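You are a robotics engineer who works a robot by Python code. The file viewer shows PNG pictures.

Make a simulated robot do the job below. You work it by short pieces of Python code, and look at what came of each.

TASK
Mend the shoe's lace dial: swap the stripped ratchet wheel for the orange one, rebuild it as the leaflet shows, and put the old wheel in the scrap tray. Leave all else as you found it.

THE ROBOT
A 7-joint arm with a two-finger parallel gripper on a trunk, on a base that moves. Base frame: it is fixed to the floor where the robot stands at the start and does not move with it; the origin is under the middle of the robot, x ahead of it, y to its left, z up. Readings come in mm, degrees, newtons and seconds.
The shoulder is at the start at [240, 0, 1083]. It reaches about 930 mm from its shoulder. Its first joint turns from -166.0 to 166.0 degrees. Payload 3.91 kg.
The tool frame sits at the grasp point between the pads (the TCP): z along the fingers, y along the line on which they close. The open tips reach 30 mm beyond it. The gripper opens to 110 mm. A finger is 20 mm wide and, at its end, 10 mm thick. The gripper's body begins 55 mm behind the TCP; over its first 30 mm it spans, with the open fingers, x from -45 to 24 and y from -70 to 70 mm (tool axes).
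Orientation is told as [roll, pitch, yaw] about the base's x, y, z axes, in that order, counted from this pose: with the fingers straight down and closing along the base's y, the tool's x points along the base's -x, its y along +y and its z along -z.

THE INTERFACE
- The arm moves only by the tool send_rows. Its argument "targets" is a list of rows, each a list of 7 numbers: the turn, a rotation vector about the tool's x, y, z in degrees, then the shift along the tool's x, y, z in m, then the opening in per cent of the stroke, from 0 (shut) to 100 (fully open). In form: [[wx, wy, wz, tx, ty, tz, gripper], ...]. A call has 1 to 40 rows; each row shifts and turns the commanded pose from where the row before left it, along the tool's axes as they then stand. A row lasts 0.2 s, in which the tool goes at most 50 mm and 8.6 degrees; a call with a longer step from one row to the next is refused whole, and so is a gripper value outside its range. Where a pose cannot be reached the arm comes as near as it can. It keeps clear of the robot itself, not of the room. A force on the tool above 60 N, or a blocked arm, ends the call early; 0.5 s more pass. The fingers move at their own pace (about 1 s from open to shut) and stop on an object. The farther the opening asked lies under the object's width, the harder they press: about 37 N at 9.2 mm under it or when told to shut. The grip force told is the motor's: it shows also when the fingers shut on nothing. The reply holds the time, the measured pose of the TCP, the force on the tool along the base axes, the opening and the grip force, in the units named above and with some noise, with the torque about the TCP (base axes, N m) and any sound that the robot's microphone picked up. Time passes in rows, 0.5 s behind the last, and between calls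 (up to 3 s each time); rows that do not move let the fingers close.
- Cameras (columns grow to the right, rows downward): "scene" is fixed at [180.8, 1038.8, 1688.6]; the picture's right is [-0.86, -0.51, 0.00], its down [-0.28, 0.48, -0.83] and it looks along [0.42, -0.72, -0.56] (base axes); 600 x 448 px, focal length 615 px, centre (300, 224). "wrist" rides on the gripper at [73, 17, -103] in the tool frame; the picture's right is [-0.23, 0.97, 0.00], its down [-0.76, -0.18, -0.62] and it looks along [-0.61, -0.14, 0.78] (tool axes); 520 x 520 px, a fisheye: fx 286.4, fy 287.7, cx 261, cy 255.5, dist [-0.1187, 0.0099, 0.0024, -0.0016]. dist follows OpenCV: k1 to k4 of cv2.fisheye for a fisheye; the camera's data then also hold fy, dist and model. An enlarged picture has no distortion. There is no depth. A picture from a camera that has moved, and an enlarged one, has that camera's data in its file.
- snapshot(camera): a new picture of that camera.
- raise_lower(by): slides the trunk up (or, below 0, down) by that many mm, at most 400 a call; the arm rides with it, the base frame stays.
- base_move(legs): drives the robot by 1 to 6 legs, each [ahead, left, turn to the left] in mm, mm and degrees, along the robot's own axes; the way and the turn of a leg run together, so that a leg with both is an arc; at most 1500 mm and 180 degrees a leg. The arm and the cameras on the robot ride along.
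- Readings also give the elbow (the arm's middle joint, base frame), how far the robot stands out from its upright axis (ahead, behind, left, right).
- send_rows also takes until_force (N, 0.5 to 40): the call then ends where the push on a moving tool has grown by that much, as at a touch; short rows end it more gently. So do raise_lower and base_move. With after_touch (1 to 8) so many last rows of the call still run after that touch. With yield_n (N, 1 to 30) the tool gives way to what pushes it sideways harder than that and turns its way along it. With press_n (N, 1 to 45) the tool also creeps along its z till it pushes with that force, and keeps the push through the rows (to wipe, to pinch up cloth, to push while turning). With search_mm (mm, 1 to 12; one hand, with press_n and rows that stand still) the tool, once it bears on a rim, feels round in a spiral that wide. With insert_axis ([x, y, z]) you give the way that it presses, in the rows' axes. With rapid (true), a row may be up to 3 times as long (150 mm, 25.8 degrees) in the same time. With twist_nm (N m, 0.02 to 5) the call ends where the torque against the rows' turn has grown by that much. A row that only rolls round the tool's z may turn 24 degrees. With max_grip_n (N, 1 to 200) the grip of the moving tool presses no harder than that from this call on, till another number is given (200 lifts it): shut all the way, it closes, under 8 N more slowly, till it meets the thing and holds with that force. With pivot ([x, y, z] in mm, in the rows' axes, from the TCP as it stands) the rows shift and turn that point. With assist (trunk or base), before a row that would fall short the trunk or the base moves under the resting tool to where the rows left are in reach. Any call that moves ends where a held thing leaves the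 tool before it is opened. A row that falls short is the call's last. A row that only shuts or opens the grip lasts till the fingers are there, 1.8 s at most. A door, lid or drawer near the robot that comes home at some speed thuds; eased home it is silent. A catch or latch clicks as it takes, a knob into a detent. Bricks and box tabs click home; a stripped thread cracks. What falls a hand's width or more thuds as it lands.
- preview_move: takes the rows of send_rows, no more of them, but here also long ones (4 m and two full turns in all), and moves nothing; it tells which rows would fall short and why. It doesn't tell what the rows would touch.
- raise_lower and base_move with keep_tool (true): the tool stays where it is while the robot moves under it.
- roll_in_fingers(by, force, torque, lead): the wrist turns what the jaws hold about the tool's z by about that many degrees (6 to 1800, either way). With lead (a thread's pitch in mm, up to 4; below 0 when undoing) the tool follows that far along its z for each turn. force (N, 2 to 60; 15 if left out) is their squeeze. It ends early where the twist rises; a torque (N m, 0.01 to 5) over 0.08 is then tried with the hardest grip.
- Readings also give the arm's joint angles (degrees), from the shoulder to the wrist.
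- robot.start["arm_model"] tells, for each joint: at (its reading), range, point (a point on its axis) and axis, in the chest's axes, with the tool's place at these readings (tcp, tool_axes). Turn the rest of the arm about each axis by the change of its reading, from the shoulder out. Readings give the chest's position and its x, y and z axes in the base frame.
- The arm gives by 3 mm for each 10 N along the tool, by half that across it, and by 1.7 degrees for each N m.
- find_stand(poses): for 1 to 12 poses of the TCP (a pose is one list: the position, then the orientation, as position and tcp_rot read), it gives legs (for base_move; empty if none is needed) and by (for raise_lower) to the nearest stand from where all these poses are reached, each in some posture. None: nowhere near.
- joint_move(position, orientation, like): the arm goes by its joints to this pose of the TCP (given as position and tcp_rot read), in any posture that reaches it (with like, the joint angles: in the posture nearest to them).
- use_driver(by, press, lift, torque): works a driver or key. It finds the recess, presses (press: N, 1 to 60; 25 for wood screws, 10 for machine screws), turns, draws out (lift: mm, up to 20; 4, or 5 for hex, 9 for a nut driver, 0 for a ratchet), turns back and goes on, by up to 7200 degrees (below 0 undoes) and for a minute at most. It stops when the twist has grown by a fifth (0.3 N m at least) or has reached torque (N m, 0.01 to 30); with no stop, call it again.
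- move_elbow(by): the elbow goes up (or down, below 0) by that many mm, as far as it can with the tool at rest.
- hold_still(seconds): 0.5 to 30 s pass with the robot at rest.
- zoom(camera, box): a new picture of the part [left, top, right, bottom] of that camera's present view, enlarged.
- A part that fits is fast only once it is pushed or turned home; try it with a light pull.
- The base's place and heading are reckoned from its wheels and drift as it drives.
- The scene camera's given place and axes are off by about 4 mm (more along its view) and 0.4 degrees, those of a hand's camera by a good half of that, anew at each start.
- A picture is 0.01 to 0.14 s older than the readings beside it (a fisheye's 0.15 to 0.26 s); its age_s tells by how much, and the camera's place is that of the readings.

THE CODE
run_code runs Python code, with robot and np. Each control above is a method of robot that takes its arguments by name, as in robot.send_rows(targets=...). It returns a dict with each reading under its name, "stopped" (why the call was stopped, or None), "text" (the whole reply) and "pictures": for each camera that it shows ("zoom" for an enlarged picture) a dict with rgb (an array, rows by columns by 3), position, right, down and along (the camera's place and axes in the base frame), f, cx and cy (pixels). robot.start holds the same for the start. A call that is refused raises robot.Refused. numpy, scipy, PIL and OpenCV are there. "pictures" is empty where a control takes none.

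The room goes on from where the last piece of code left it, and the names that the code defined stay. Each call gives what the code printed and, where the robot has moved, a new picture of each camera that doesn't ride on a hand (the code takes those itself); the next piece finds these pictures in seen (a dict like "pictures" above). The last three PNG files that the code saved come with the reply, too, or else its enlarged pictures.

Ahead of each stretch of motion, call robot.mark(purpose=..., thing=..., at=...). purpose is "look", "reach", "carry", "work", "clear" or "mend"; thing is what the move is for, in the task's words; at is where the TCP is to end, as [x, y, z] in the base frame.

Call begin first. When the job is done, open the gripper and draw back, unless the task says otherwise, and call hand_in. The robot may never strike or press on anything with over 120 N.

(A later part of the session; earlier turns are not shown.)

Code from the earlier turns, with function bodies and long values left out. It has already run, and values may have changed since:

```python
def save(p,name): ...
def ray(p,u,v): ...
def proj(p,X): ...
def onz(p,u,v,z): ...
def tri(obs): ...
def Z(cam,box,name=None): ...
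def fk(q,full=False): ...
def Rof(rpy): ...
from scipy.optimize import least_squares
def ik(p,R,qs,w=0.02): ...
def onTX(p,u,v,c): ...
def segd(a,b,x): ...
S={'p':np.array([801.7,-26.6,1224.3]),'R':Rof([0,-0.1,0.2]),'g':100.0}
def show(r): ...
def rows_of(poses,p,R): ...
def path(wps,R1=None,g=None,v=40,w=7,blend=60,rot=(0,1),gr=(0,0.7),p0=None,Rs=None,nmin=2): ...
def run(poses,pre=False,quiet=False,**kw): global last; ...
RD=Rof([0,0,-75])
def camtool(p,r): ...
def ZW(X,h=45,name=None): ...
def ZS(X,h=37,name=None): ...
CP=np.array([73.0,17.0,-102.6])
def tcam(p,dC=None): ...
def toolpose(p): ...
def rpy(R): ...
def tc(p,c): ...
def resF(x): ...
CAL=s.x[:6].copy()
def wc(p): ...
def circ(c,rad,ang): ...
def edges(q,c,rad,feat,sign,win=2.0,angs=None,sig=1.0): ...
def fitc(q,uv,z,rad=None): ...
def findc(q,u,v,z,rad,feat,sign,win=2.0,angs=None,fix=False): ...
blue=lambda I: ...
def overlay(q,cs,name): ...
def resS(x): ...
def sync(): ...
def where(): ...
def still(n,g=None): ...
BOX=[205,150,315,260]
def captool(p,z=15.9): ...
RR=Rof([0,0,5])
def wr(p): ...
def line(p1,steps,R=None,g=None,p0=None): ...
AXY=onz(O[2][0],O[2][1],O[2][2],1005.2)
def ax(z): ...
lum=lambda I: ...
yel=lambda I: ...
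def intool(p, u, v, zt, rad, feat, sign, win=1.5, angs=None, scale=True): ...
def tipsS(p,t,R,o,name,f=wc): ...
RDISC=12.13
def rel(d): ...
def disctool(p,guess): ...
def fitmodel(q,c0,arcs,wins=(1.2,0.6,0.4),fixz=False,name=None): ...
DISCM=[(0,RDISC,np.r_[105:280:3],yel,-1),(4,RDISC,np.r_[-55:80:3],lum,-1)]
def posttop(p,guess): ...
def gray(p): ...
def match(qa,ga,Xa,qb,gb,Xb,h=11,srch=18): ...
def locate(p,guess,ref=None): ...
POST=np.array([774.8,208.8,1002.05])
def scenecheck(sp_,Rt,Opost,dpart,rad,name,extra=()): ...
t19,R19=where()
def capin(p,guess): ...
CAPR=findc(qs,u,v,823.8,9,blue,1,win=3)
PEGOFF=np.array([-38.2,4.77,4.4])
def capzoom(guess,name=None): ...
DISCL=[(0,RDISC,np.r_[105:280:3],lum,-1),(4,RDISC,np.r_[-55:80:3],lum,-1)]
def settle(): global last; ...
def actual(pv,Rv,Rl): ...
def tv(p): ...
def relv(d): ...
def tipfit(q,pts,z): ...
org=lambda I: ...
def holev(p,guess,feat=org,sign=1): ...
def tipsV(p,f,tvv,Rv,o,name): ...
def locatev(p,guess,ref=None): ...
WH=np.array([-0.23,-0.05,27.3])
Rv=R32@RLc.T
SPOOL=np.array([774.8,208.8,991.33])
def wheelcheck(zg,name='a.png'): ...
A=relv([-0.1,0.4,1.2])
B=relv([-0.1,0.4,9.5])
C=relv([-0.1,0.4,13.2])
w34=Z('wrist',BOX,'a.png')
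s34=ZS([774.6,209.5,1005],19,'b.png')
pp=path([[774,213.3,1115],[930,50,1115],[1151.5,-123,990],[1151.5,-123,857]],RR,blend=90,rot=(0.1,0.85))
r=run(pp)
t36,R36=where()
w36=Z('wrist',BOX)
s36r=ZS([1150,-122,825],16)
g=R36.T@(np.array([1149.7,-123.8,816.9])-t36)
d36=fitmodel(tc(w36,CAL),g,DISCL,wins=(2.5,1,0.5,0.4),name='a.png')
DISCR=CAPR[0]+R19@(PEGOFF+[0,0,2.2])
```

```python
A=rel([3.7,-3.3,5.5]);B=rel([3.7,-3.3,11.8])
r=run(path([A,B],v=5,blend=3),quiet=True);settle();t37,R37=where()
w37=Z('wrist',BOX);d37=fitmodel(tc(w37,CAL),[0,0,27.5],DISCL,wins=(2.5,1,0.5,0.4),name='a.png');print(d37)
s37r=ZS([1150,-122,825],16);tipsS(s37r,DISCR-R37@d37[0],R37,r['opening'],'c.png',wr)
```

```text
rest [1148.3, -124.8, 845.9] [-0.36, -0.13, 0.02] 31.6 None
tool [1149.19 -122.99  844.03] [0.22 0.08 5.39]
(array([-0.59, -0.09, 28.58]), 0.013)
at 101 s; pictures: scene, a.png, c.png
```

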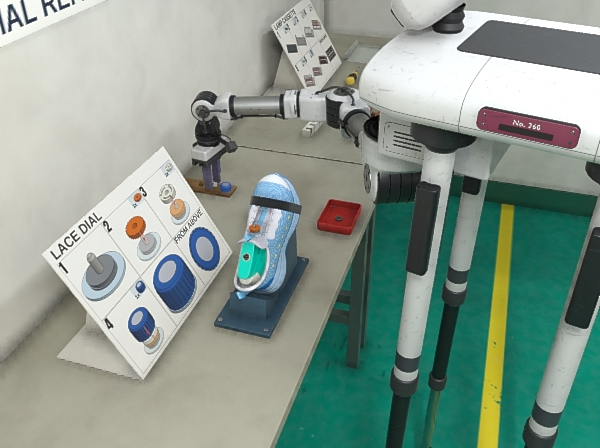

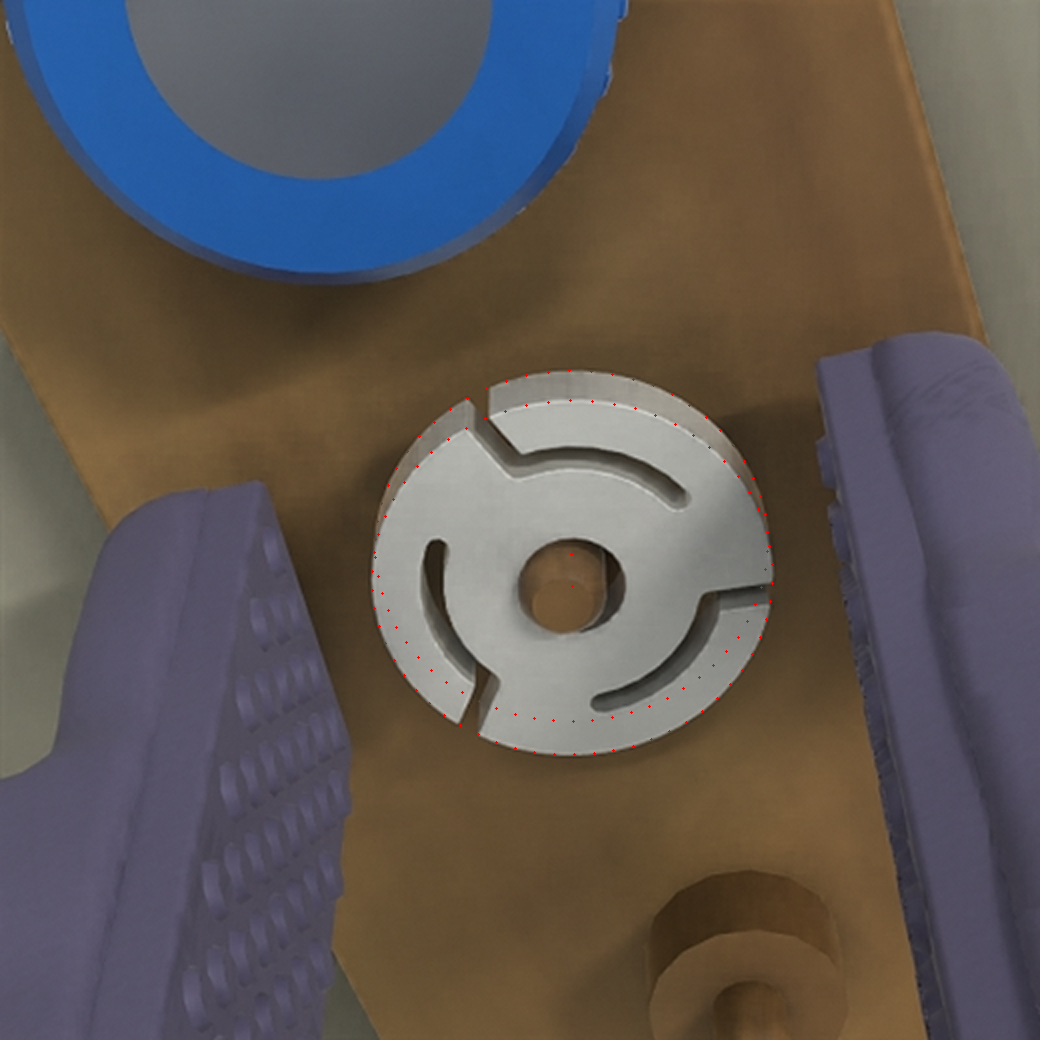

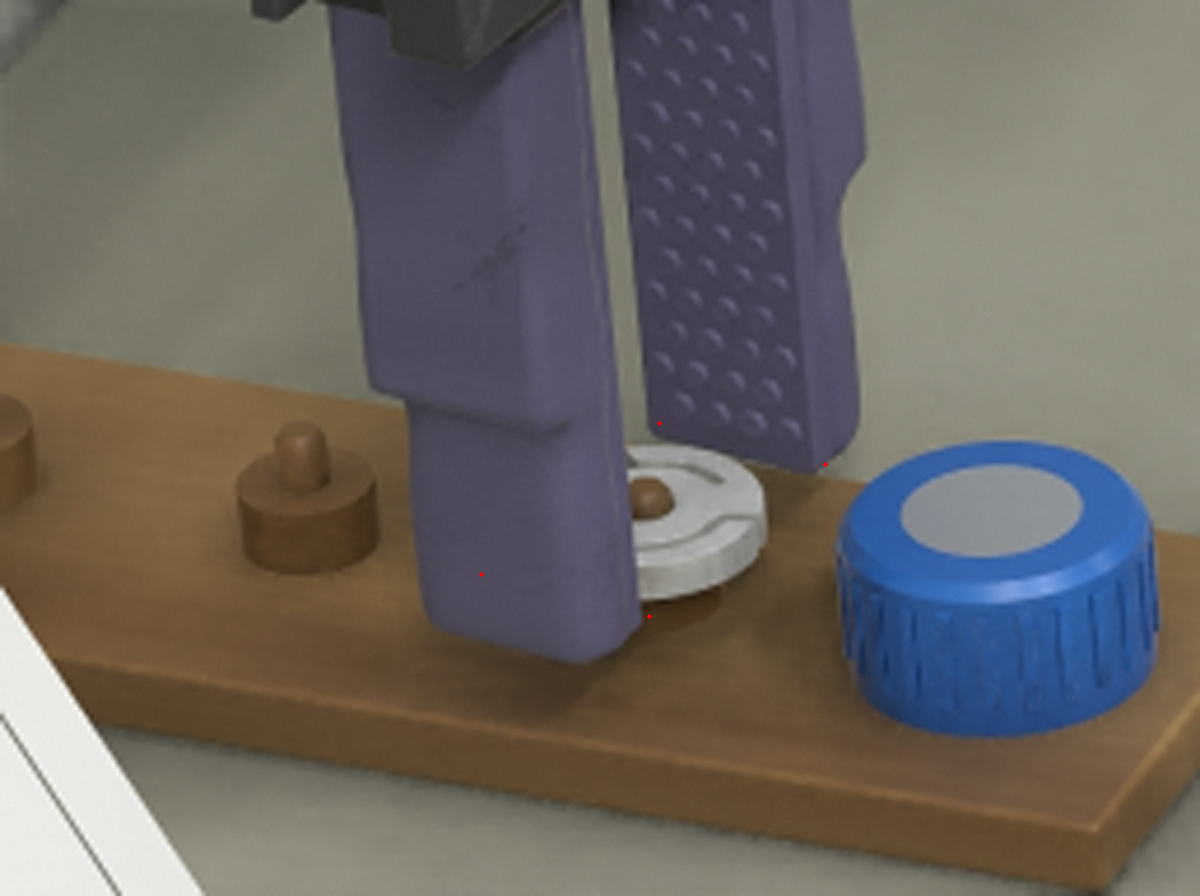

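```python
A=rel([-0.2,-0.3,1.1])
r=run([(A,S['R'],26)]+[(A,S['R'],0)]*4,max_grip_n=15)
w38=Z('wrist',BOX);d38=fitmodel(tc(w38,CAL),[-0.4,0,27.5],DISCL,name='c.png');print(d38)
if 26.4<d38[0][2]<28.5 and 21.5<r['opening']<24:
    S['p']=np.array([1149.0,-124.0,844.0]);S['R']=Rof([0.2,0.1,5.35])
    robot.mark(purpose='carry',thing='white pawl disc',at=[774.8,208.8,1026.3])
    A=S['p']+[0,0,9]
    pp=[(S['p']+[0,0,z],S['R'],0) for z in (1.5,4.5,9)]+path([[1149,-124,990],[930,50,1115],[774.5,208.5,1115],[774.5,208.5,1040]],RD,blend=90,rot=(0.15,0.85),p0=A)
    r=run(pp);settle();t39,R39=where()
    w39=Z('wrist',BOX,'a.png');s39=ZS([774.6,209.5,1005],19)
    L=locate(w39,R39.T@(POST-t39));d39=fitmodel(tc(w39,CAL),d38[0],DISCM);print(L,d39)
    print(scenecheck(s39,R39,L[0],d39[0],RDISC,'b.png'))
```

```text
{'stopped': None, 't': 102.8, 'position': [1149.1, -126.3, 843.8], 'tcp_rot': [0.2, 0.0, 5.4], 'ft_force': [-0.9, 0.0, 0.0], 'moment': [-0.03, 0.0, 0.01], 'opening': 22.5, 'finger_force': 14.4, 'joint angles': [53.1, 88.7, -93.4, 77.5, -90.4, 86.4, -160.8]}
  extra {'mean force': [-0.09, -0.14, 0.08], "joints allow a turn about the tool's z of": [330.0, -10.0]}
(array([-0.17, -0.16, 27.03]), 0.022)
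{'stopped': None, 't': 108.5, 'position': [775.3, 207.7, 1039.2], 'tcp_rot': [0.2, -0.1, -75.2], 'ft_force': [0.8, -0.1, 0.8], 'moment': [-0.03, 0.0, -0.04], 'opening': 22.5, 'finger_force': 13.6, 'joint angles': [34.3, 107.8, -64.2, 138.0, -59.3, 93.0, 3.9]}
  extra {"joints allow a turn about the tool's z of": [170.0, -180.0]}
rest [775.3, 207.7, 1039.5] [-0.06, -0.28, -0.08] 22.5 None
tool [ 776.28  208.57 1037.76] [  0.18  -0.17 -75.21]
(array([ 0.2 , -0.05, 35.06]), 14, 0.1, array([-0.01,  0.02, -0.04])) (array([-0.04, -0.15, 26.73]), 0.027)
[[312.77 188.28]]
at 109 s; pictures: scene, c.png, a.png, b.png
```

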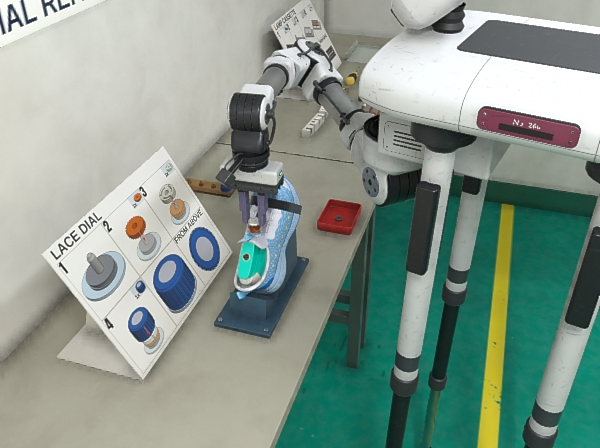

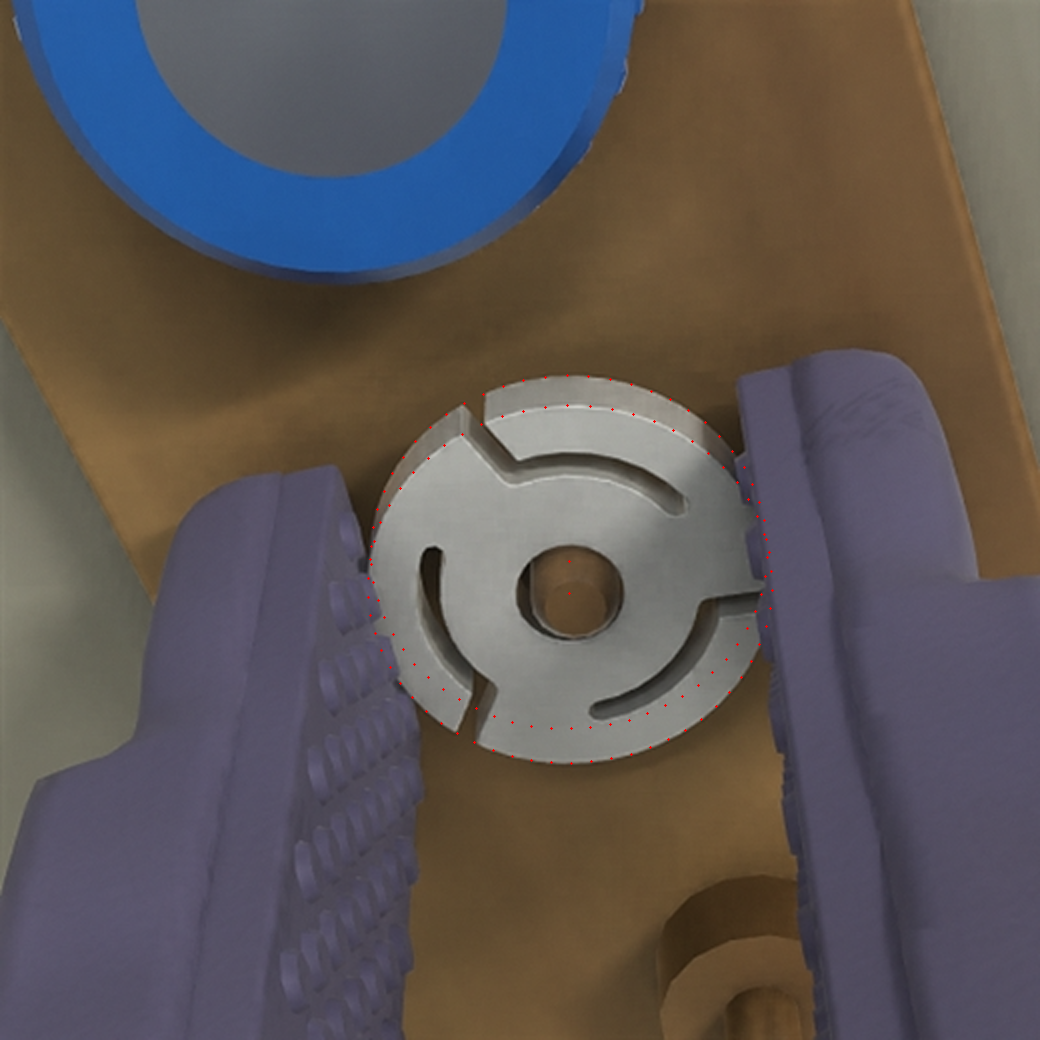

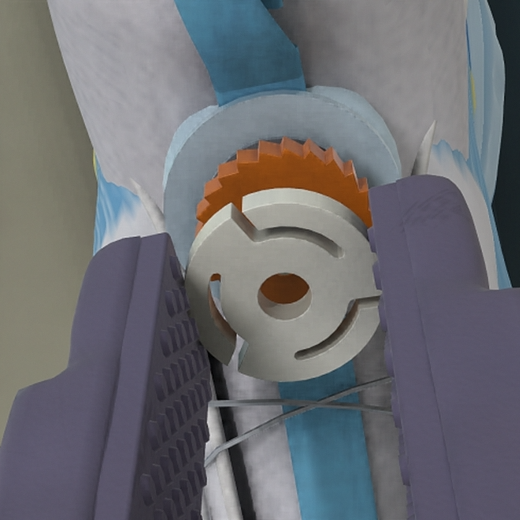

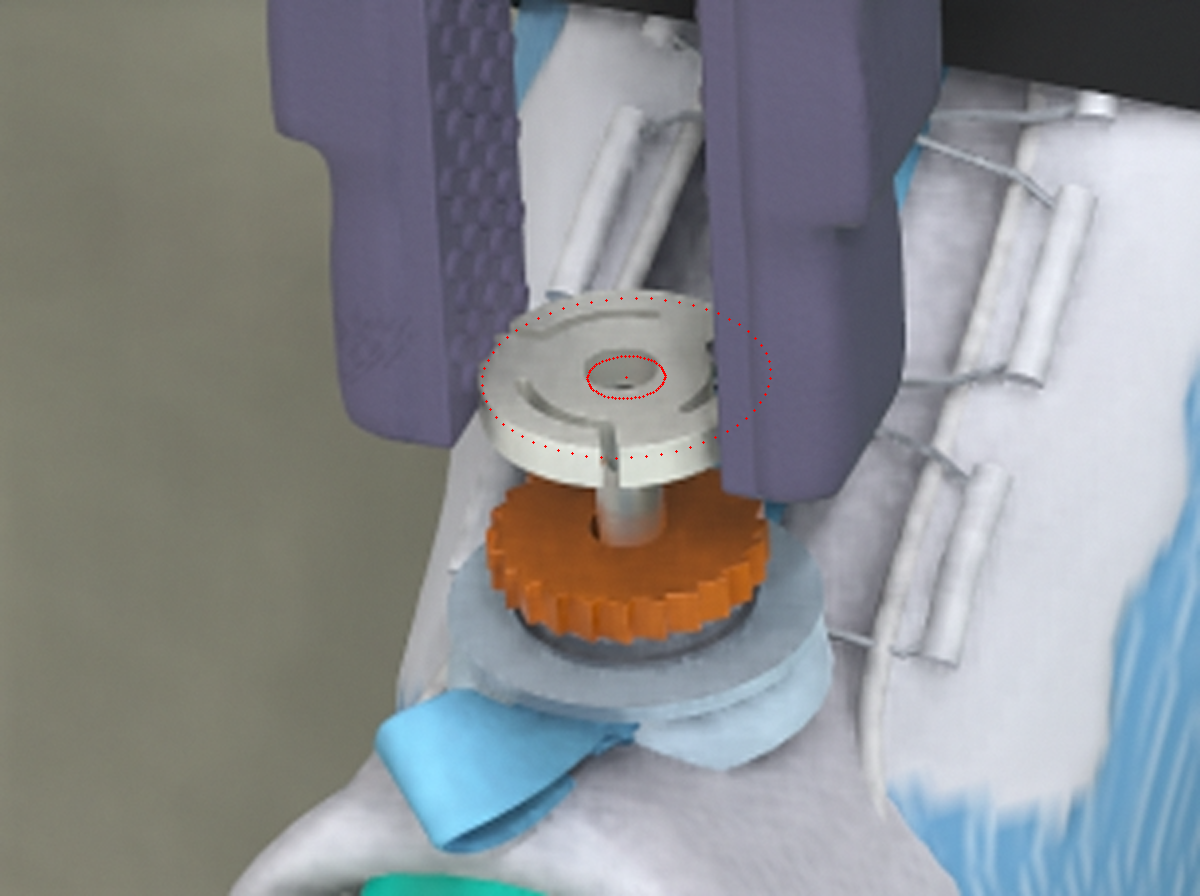

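```python
S['p']=POST-RD@np.array([-0.2,-0.3,35.8])
A=rel([-0.15,-0.3,4]);B=rel([-0.15,-0.3,10]);C=rel([-0.15,-0.3,13.0])
r=run(line(A,2)+line(B,4,p0=A)+line(C,3,p0=B),until_force=7);settle();t40,R40=where()
w40=Z('wrist',BOX,'a.png');s40=ZS([774.6,209.5,1005],19)
L=locate(w40,R40.T@(POST-t40));d40=fitmodel(tc(w40,CAL),d39[0],DISCM);print(L,d40)
print(scenecheck(s40,R40,L[0],d40[0],RDISC,'b.png'))
```

```text
{'stopped': None, 't': 111.0, 'position': [774.7, 207.3, 1025.9], 'tcp_rot': [0.2, -0.1, -75.2], 'ft_force': [0.8, -0.2, 6.0], 'moment': [0.01, 0.02, -0.01], 'opening': 22.5, 'finger_force': 13.8, 'joint angles': [34.4, 107.2, -66.0, 138.9, -61.0, 92.0, 4.1]}
  extra {"joints allow a turn about the tool's z of": [170.0, -180.0]}
rest [774.7, 207.3, 1025.9] [0.14, -0.05, 5.31] 22.5 None
tool [ 776.41  209.52 1026.08] [  0.22  -0.03 -75.13]
(array([ 0.37, -0.24, 23.83]), 12, 0.24, array([ 0.46,  0.15, -0.04])) (array([-0.06, -0.13, 26.77]), 0.028)
[[314.55 242.74]]
at 112 s; pictures: scene, a.png, b.png
```

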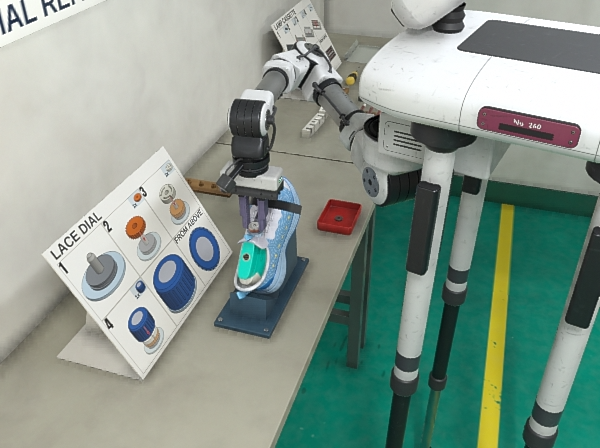

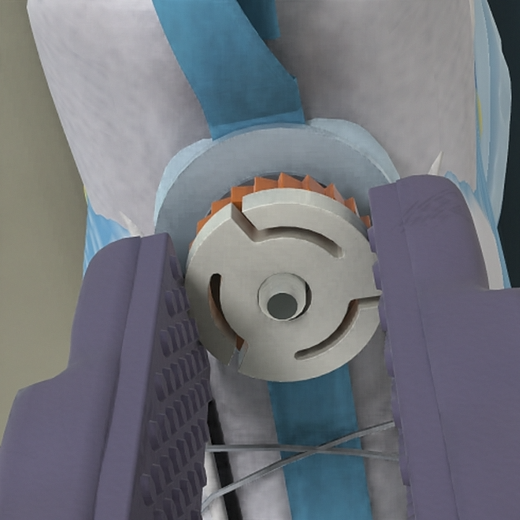

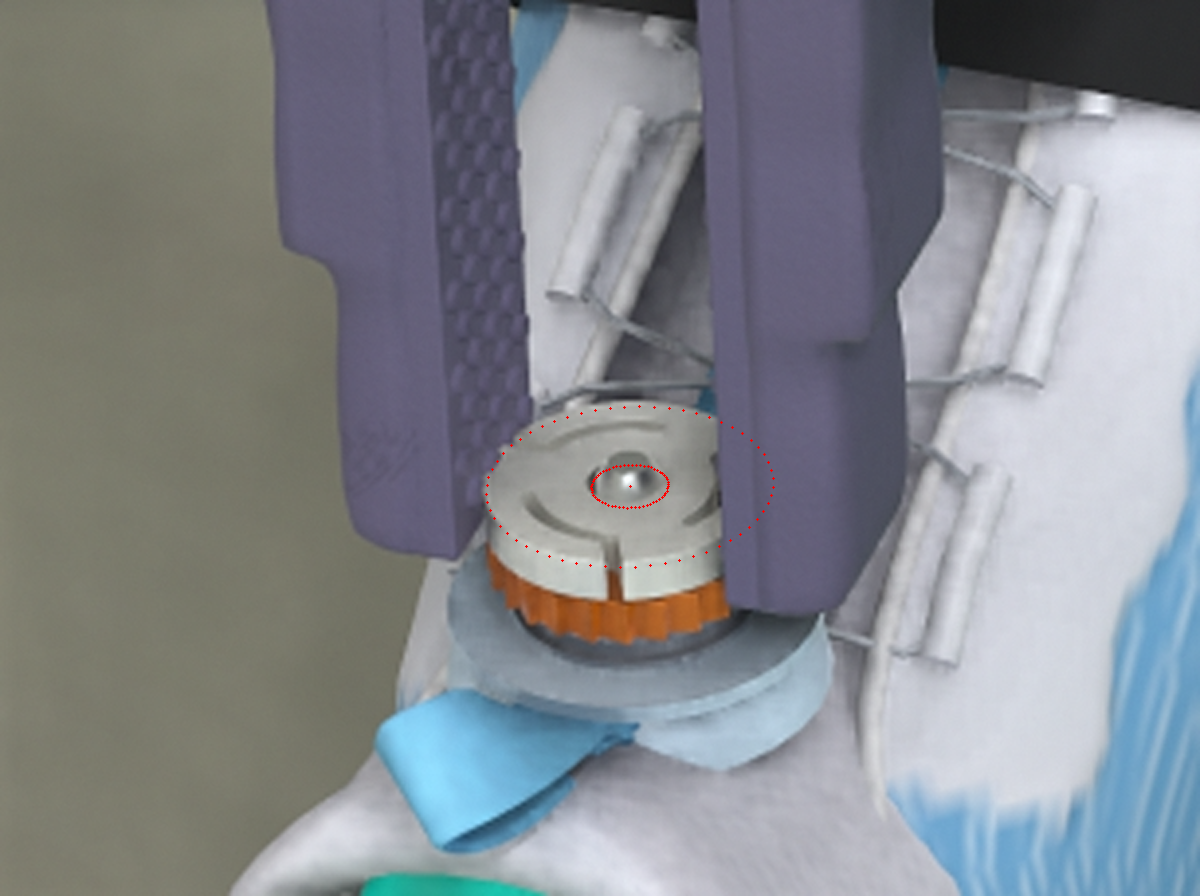

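```python
S['p']=np.array([775.2,208.5,1024.5])
robot.mark(purpose='clear',thing='white pawl disc',at=[775.2,208.5,1026])
r=run([(S['p']+[0,0,1.2],S['R'],31)]*4,quiet=True);print(r['opening'])
robot.mark(purpose='reach',thing='lace dial cap',at=[1111,-132.3,839.5])
pp=path([[775.2,208.5,1115],[930,50,1115],[1111,-132.3,990],[1111,-132.3,864]],RR,g=41,blend=90,rot=(0.1,0.85))
r=run(pp);settle();t41,R41=where()
w41=Z('wrist',BOX,'a.png');s41=ZS([774.6,209.5,995],12,'b.png')
C41=capin(w41,R41.T@(np.array([1110.8,-132.1,823.8])-t41));print(C41)
```

```text
34.0
{'stopped': None, 't': 117.4, 'position': [1109.5, -134.7, 866.9], 'tcp_rot': [0.0, -0.2, 4.7], 'ft_force': [-0.2, -0.4, 0.0], 'moment': [0.02, -0.03, 0.0], 'opening': 45.3, 'finger_force': 0.0, 'joint angles': [60.0, 90.0, -91.6, 87.8, -90.1, 88.2, -156.9]}
  extra {"joints allow a turn about the tool's z of": [330.0, -10.0]}
rest [1109.3, -134.7, 867.1] [-0.18, -0.08, -0.06] 45.3 None
tool [1108.95 -133.91  865.62] [-0.05 -0.16  4.71]
(array([-0.89,  1.45, 41.49]), np.float64(9.0205810413512), 0.0009374603739003007)
at 118 s; pictures: scene, a.png, b.png
```

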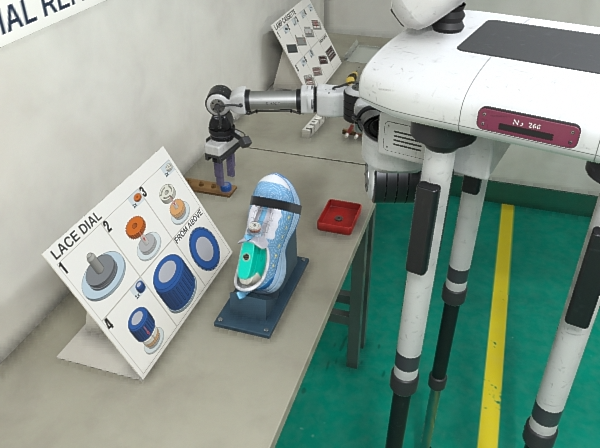

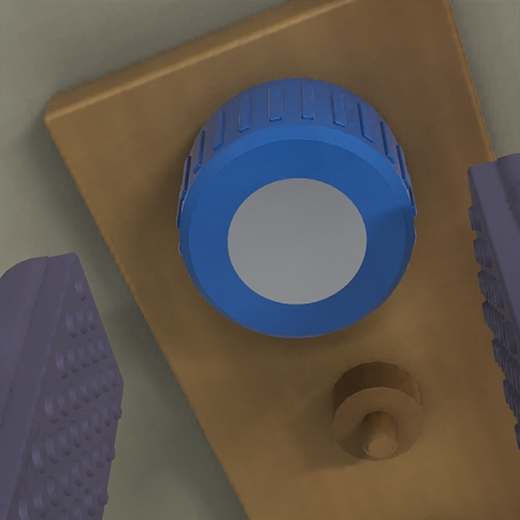

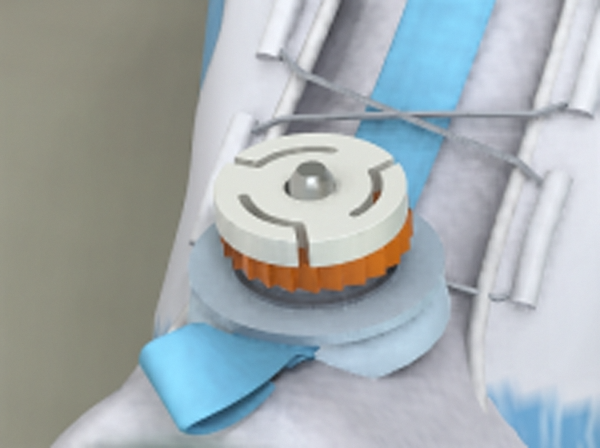

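```python
r=run(path([rel([-0.9,1.45,25.3])],v=9,g=35),quiet=True);settle()
C42=capin(Z('wrist',BOX),np.array([0,0,16.2]));print(C42)
e=C42[0]-[0,0,16]
if np.abs(e).max()<2.5:
    A=rel([e[0] if abs(e[0])>0.8 else 0,e[1] if abs(e[1])>0.6 else 0,0])
    r=run([(A,S['R'],0)]*4,max_grip_n=35)
t43,R43=where();w43=Z('wrist',BOX,'a.png');C43=capin(w43,np.array([0,0,16.2]));print(C43);ZS([1125,-125,825],19,'b.png');
```

```text
rest [1111.7, -132.4, 839.8] [0.05, -0.14, 0.03] 38.1 None
(array([ 0.3 , -0.65, 16.23]), np.float64(8.997844733101237), 0.0009903220004963131)
{'stopped': None, 't': 121.0, 'position': [1111.7, -132.4, 839.9], 'tcp_rot': [0.0, -0.1, 4.7], 'ft_force': [0.0, 0.9, 0.9], 'moment': [0.03, -0.01, 0.01], 'opening': 29.9, 'finger_force': 37.1, 'joint angles': [59.6, 88.2, -93.5, 87.3, -91.7, 86.4, -156.8]}
  extra {'mean force': [0.14, 0.0, -0.01], "joints allow a turn about the tool's z of": [330.0, -10.0]}
tool [1111.18 -131.69  839.32] [-0.12 -0.07  4.69]
(array([ 0.29,  0.02, 16.2 ]), np.float64(8.999710958610049), 0.001040843637242439)
at 121 s; pictures: scene, a.png, b.png
```

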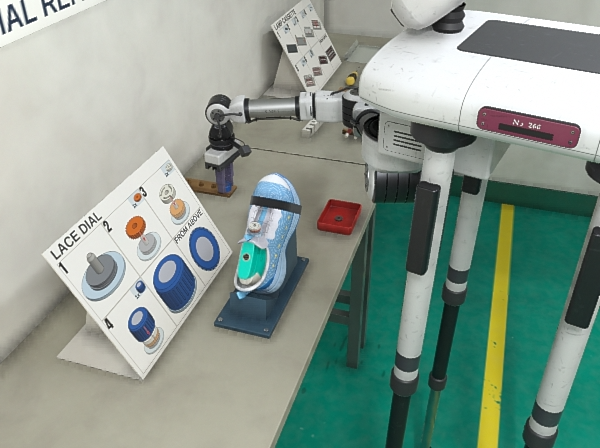

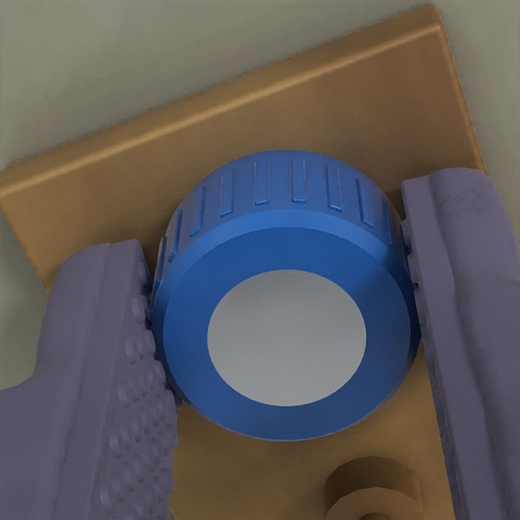

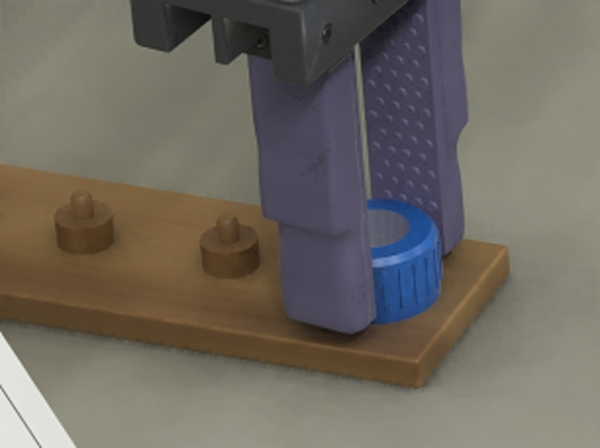

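```python
S['p']=np.array([1111.3,-132.0,839.7]);S['R']=Rof([-0.05,-0.1,4.7])
robot.mark(purpose='carry',thing='lace dial cap',at=[774.8,208.8,1021.4])
pp=path([[1111.3,-132,990],[930,50,1115],[774.5,208.5,1115],[774.5,208.5,1041]],RD,blend=90,rot=(0.15,0.85))
r=run(pp);settle();t44,R44=where()
def capcheck():
    t,R=where();w=Z('wrist',BOX,'a.png');s=ZS([774.6,209.5,1005],19)
    C=capin(w,np.array([0.3,0,16.2]))[0];L=locate(w,R.T@(POST-t));print('cap in hand',C,'post',L)
    qs=wc(s);X=POST+R@(C-L[0]);u,v=proj(qs,X)[0];cs=findc(qs,u,v,X[2],9,blue,1,win=2);uv=proj(qs,cs[0])[0];print('seen',uv)
    cam=CP+CAL[:3]
    def f(x): return cam+(L[0]-cam)*(1+x[0]/(L[0][2]-cam[2]))
    sol=least_squares(lambda x:proj(qs,POST+R@(C-f(x)))[0]-uv,[0.]);Pn=f(sol.x)
    print('post - cap: wrist',L[0]-C,'both',Pn-C,sol.fun,'| seated pixel',proj(qs,AXY))
    overlay(qs,[(cs[0],9)],'b.png');return w,s,C,L[0],Pn
w44,s44,C44,L44,P44=capcheck()
```

```text
{'stopped': None, 't': 126.1, 'position': [773.6, 206.5, 1042.9], 'tcp_rot': [0.1, 0.0, -74.6], 'ft_force': [-0.7, 0.4, -0.4], 'moment': [-0.02, 0.0, -0.02], 'opening': 29.9, 'finger_force': 36.7, 'joint angles': [34.9, 108.4, -63.7, 137.8, -58.3, 92.7, 3.0]}
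  extra {"joints allow a turn about the tool's z of": [170.0, -180.0]}
rest [773.8, 206.5, 1043.2] [0.19, -0.23, -0.17] 29.9 None
tool [ 774.    208.25 1042.84] [  0.04   0.19 -74.81]
tool [ 774.    208.25 1042.84] [  0.04   0.19 -74.81]
cap in hand [ 0.08 -0.03 16.52] post (array([ 0.42,  1.31, 40.36]), 14, 0.15, array([-0.46,  0.08,  0.47]))
seen [316.21 115.97]
post - cap: wrist [ 0.34  1.33 23.84] both [ 0.84  1.42 22.84] [ 1.76 -0.85] | seated pixel [[311.67 214.36]]
at 127 s; pictures: scene, a.png, b.png
```

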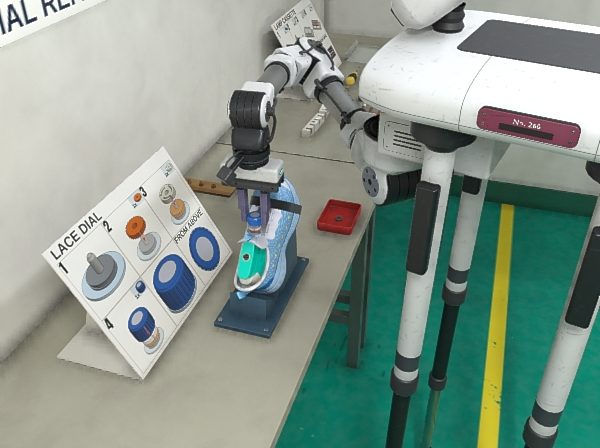

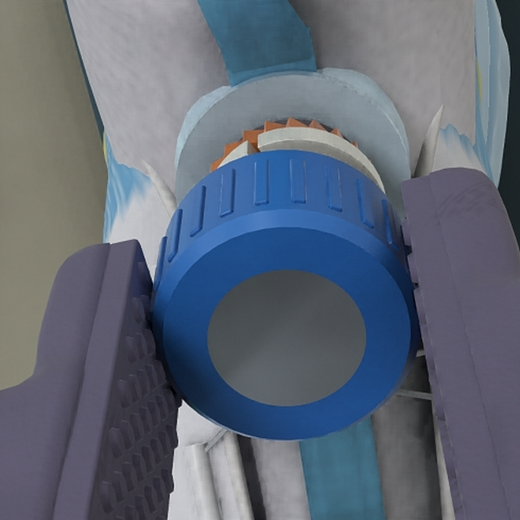

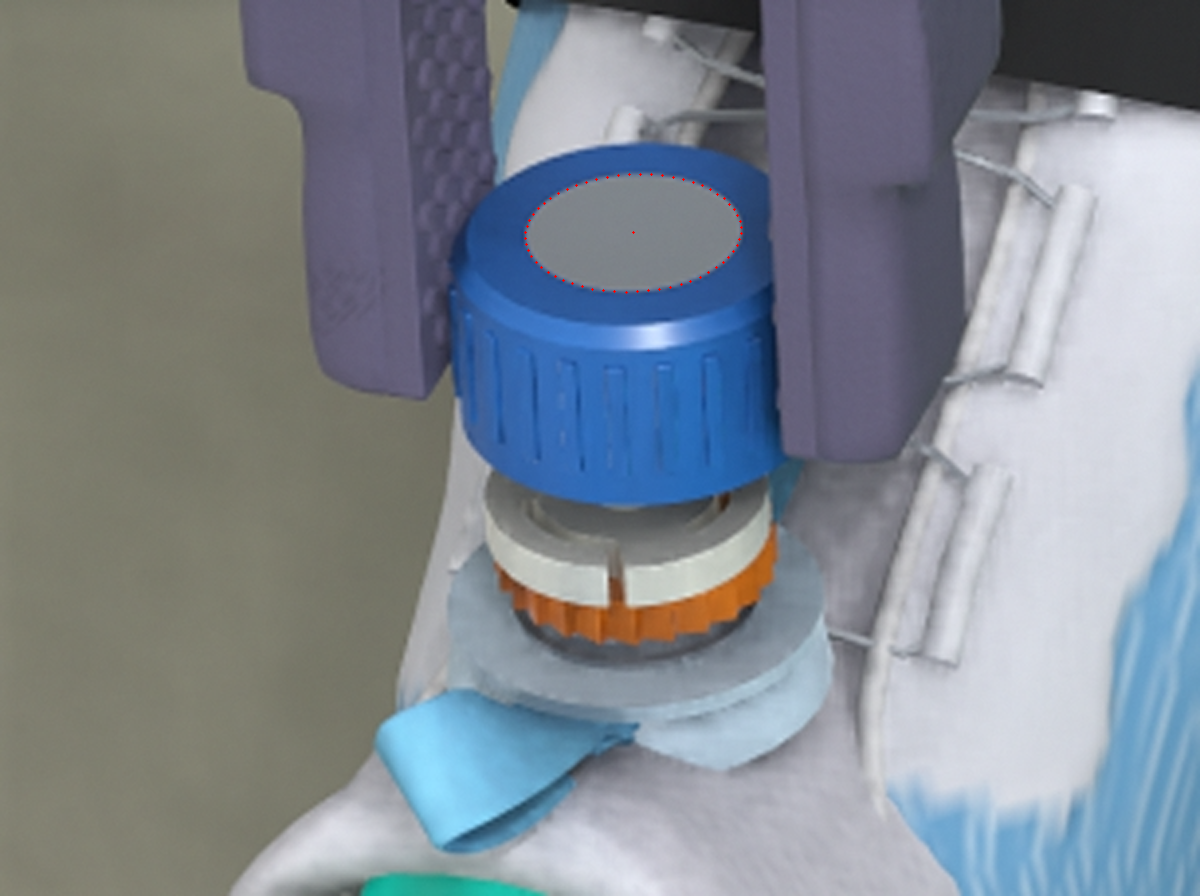

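```python
S['p']=POST-RD@((L44+P44)/2)
r=run(line(rel([0.5,1.45,7.3]),3),quiet=True);settle()
w45,s45,C45,L45,P45=capcheck()
```

```text
rest [775.6, 207.6, 1035.3] [0.12, -0.38, -0.3] 29.9 None
tool [ 776.52  207.66 1034.17] [ -0.06   0.12 -74.84]
cap in hand [ 0.1  -0.02 16.5 ] post (array([ 0.07, -0.44, 31.8 ]), 16, 0.14, array([ 0.03, -0.02,  0.53]))
seen [307.58 157.74]
post - cap: wrist [-0.03 -0.41 15.3 ] both [ 0.43 -0.32 14.44] [ 1.55 -0.87] | seated pixel [[311.67 214.36]]
at 128 s; pictures: scene, a.png, b.png
```

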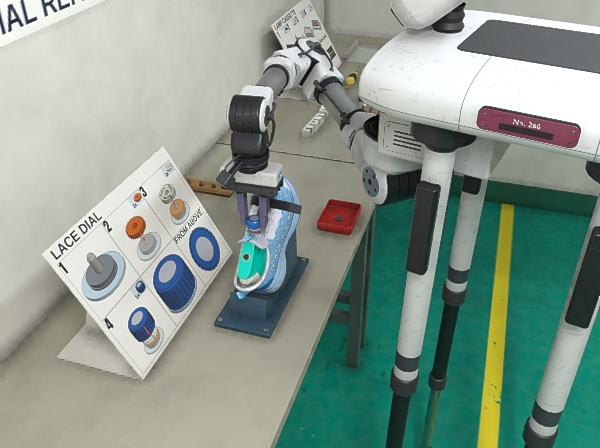

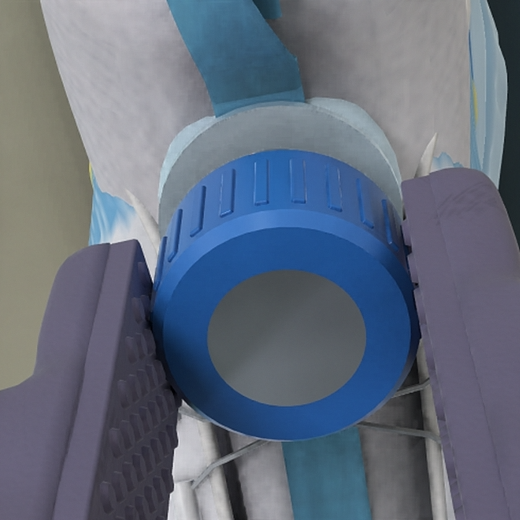

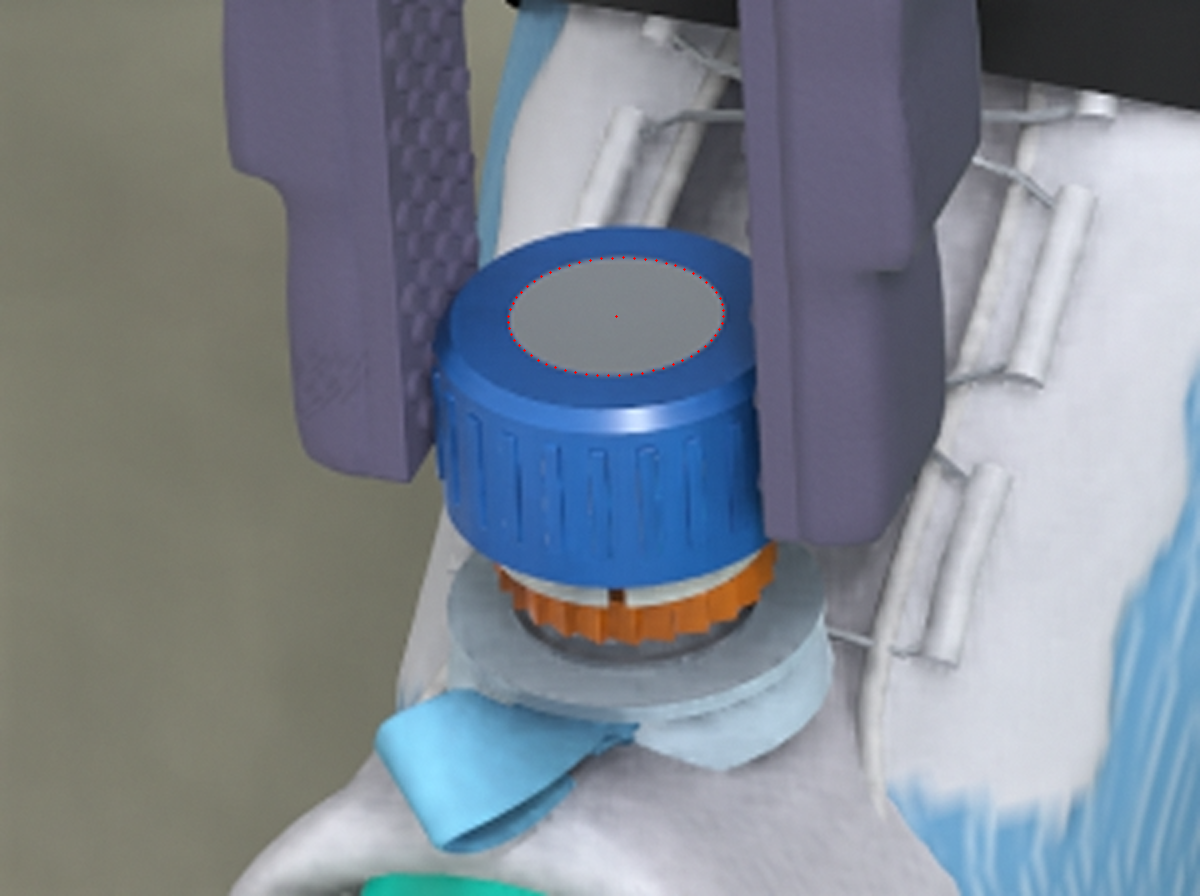

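```python
robot.mark(purpose='work',thing='lace dial cap',at=[774.8,208.8,1021.4])
A=rel([0.15,-0.3,1.5]);B=rel([0.15,-0.3,7.5]);C=rel([0.15,-0.3,13.0])
r=run(line(A,1)+line(B,3,p0=A)+line(C,5,p0=B),until_force=8);settle()
w46,s46,C46,L46,P46=capcheck()
```

```text
{'stopped': "stopped in row 9: the force on the tool changed by as much as was asked; the commanded pose now lies on the row's line, as far along as the tool got", 't': 130.6, 'position': [774.2, 207.8, 1024.8], 'tcp_rot': [0.1, 0.0, -74.6], 'ft_force': [-0.1, -0.4, 1.1], 'moment': [-0.01, 0.0, 0.01], 'opening': 29.9, 'finger_force': 36.6, 'joint angles': [34.7, 107.5, -66.5, 139.1, -61.0, 91.1, 3.3]}
  extra {"joints allow a turn about the tool's z of": [170.0, -180.0], 'stopped in row 9': "the force on the tool changed by as much as was asked; the commanded pose now lies on the row's line, as far along as the tool got"}
rest [774.2, 207.8, 1024.8] [0.02, -0.29, 0.82] 29.9 None
tool [ 775.15  208.61 1023.34] [ -0.03   0.13 -74.78]
cap in hand [ 0.09 -0.02 16.51] post (array([ 0.2, -0.2, 21.6]), 18, 0.2, array([-0.37,  0.05,  0.31]))
seen [312.5  207.52]
post - cap: wrist [ 0.11 -0.17  5.09] both [ 0.6  -0.08  4.25] [ 0.85 -0.52] | seated pixel [[311.67 214.36]]
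at 131 s; pictures: scene, a.png, b.png
```

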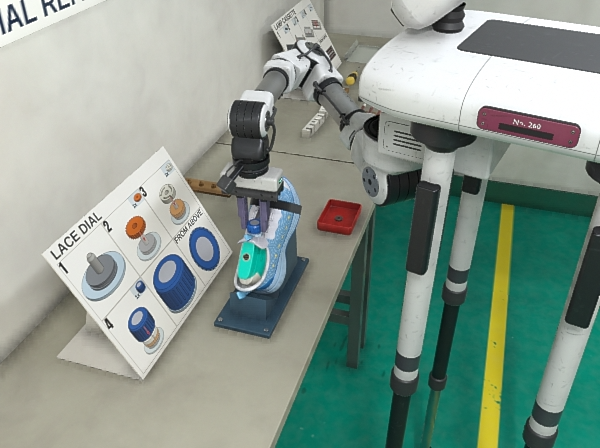

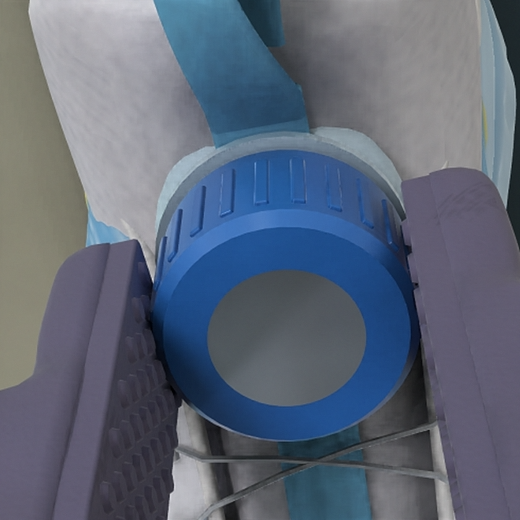

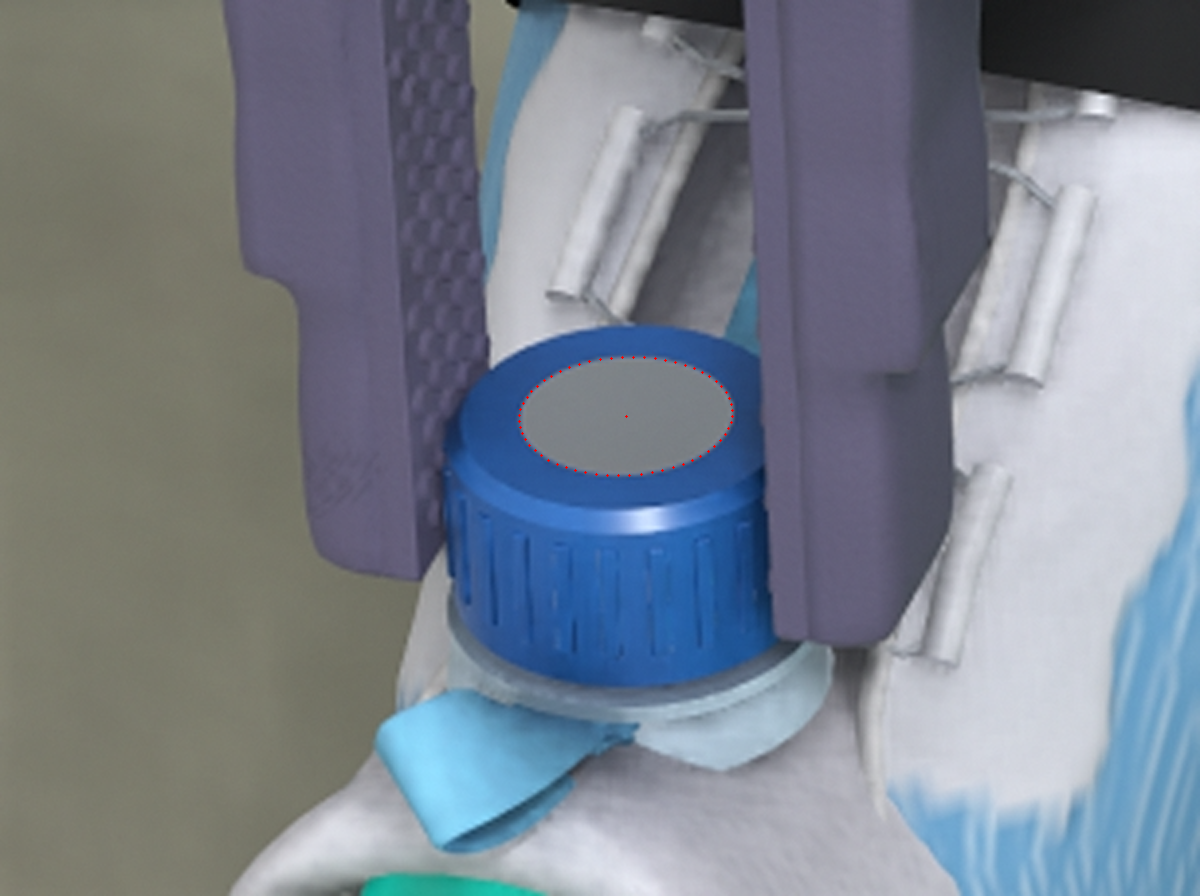

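```python
S['p']=POST-RD@((L46+P46)/2);S['R']=RD.copy()
r=run(line(rel([0,0,8]),8),until_force=24);print(r['text'][-250:]);settle()
w47,s47,C47,L47,P47=capcheck()
```

```text
{'stopped': None, 't': 132.8, 'position': [775.8, 208.6, 1024.3], 'tcp_rot': [0.1, -0.1, -74.7], 'ft_force': [0.2, -0.2, 19.7], 'moment': [-0.15, 0.06, 0.01], 'opening': 29.9, 'finger_force': 36.8, 'joint angles': [34.6, 107.5, -67.0, 139.1, -61.3, 90.9, 3.4]}
  extra {"joints allow a turn about the tool's z of": [170.0, -180.0], 'heard': 'snap'}
vel left (down, up): [-599.0, 84.0]
robot x, y, heading: [323.5, 20.6, -0.0]
stands out: [611.0, 340.0, 340.0, 340.0]
chest position: [462.1, 22.9, 1083.4]
chest axes: [[1.0, 0.0033, 0.001], [-0.0033, 1.0, 0.0005], [-0.001, -0.0005, 1.0]]
heard: snap
rest [775.8, 208.6, 1024.3] [0.49, -0.28, 19.39] 29.9 None
tool [ 775.65  208.48 1021.73] [ -0.08   0.07 -74.81]
cap in hand [ 0.11 -0.02 16.41] post (array([-0.11,  0.08, 20.19]), 17, 0.28, array([0.14, 0.15, 0.39]))
seen [312.78 214.75]
post - cap: wrist [-0.22  0.1   3.77] both [0.13 0.17 3.18] [ 1.27 -0.81] | seated pixel [[311.67 214.36]]
at 133 s; pictures: scene, a.png, b.png
```

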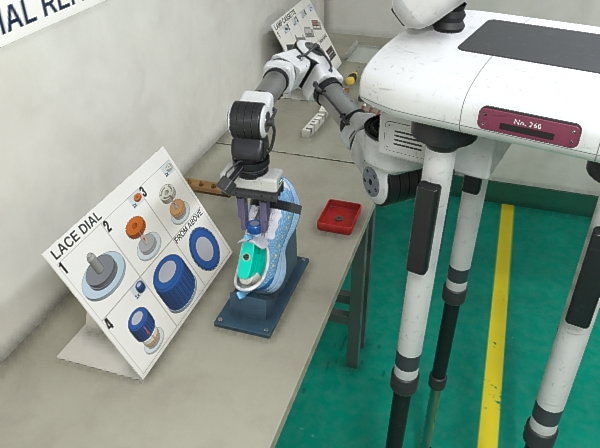

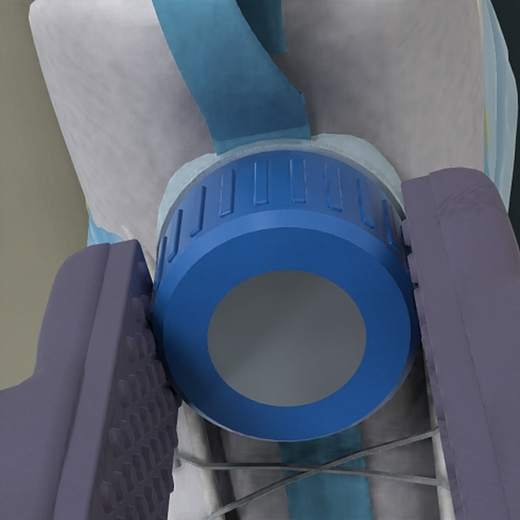

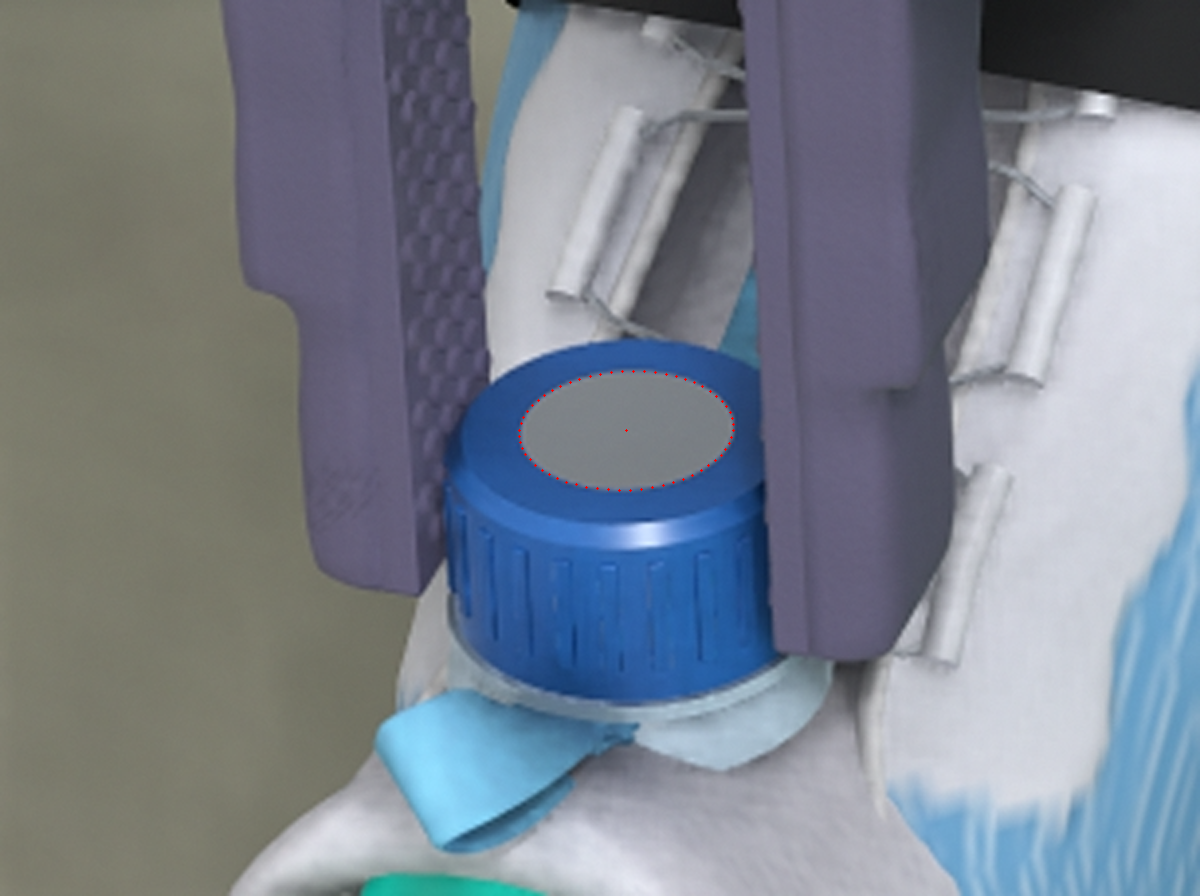

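```python
r=run(line(rel([0,0,-5.2]),4));m=settle()
for i in range(4):
    fz=m.get('mean force',m['ft_force'])[2]
    if fz<-1.6 or r.get('heard') or m.get('heard'): break
    d=float(np.clip((fz+2.4)/3.3,0.3,1.5))
    r=run(line(rel([0,0,-d]),2),quiet=True);print('up',round(d,2),r.get('heard'));m=settle()
w48,s48,C48,L48,P48=capcheck()
```

```text
{'stopped': None, 't': 134.3, 'position': [775.9, 208.6, 1024.2], 'tcp_rot': [0.0, -0.1, -74.7], 'ft_force': [0.3, -0.3, 3.9], 'moment': [-0.11, 0.09, -0.01], 'opening': 29.9, 'finger_force': 37.4, 'joint angles': [34.6, 107.6, -66.8, 139.1, -61.1, 91.0, 3.4]}
  extra {"joints allow a turn about the tool's z of": [170.0, -180.0]}
rest [775.9, 208.6, 1024.2] [0.42, -0.09, 4.59] 29.9 None
up 1.5 None
rest [775.9, 208.6, 1024.3] [-0.15, 0.18, -0.24] 29.9 None
up 0.65 None
rest [775.9, 208.6, 1024.3] [0.0, 0.52, -0.11] 29.9 None
up 0.69 None
rest [775.9, 208.6, 1024.3] [-0.36, -0.34, -2.87] 29.9 None
tool [ 775.79  208.47 1021.74] [ -0.17   0.09 -74.8 ]
cap in hand [ 0.11 -0.02 16.36] post (array([-0.1 ,  0.02, 19.79]), 17, 0.43, array([-0.08,  0.52,  0.45]))
seen [312.55 214.72]
post - cap: wrist [-0.2   0.04  3.43] both [-0.07  0.07  3.21] [ 0.53 -0.34] | seated pixel [[311.67 214.36]]
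at 138 s; pictures: scene, a.png, b.png
```

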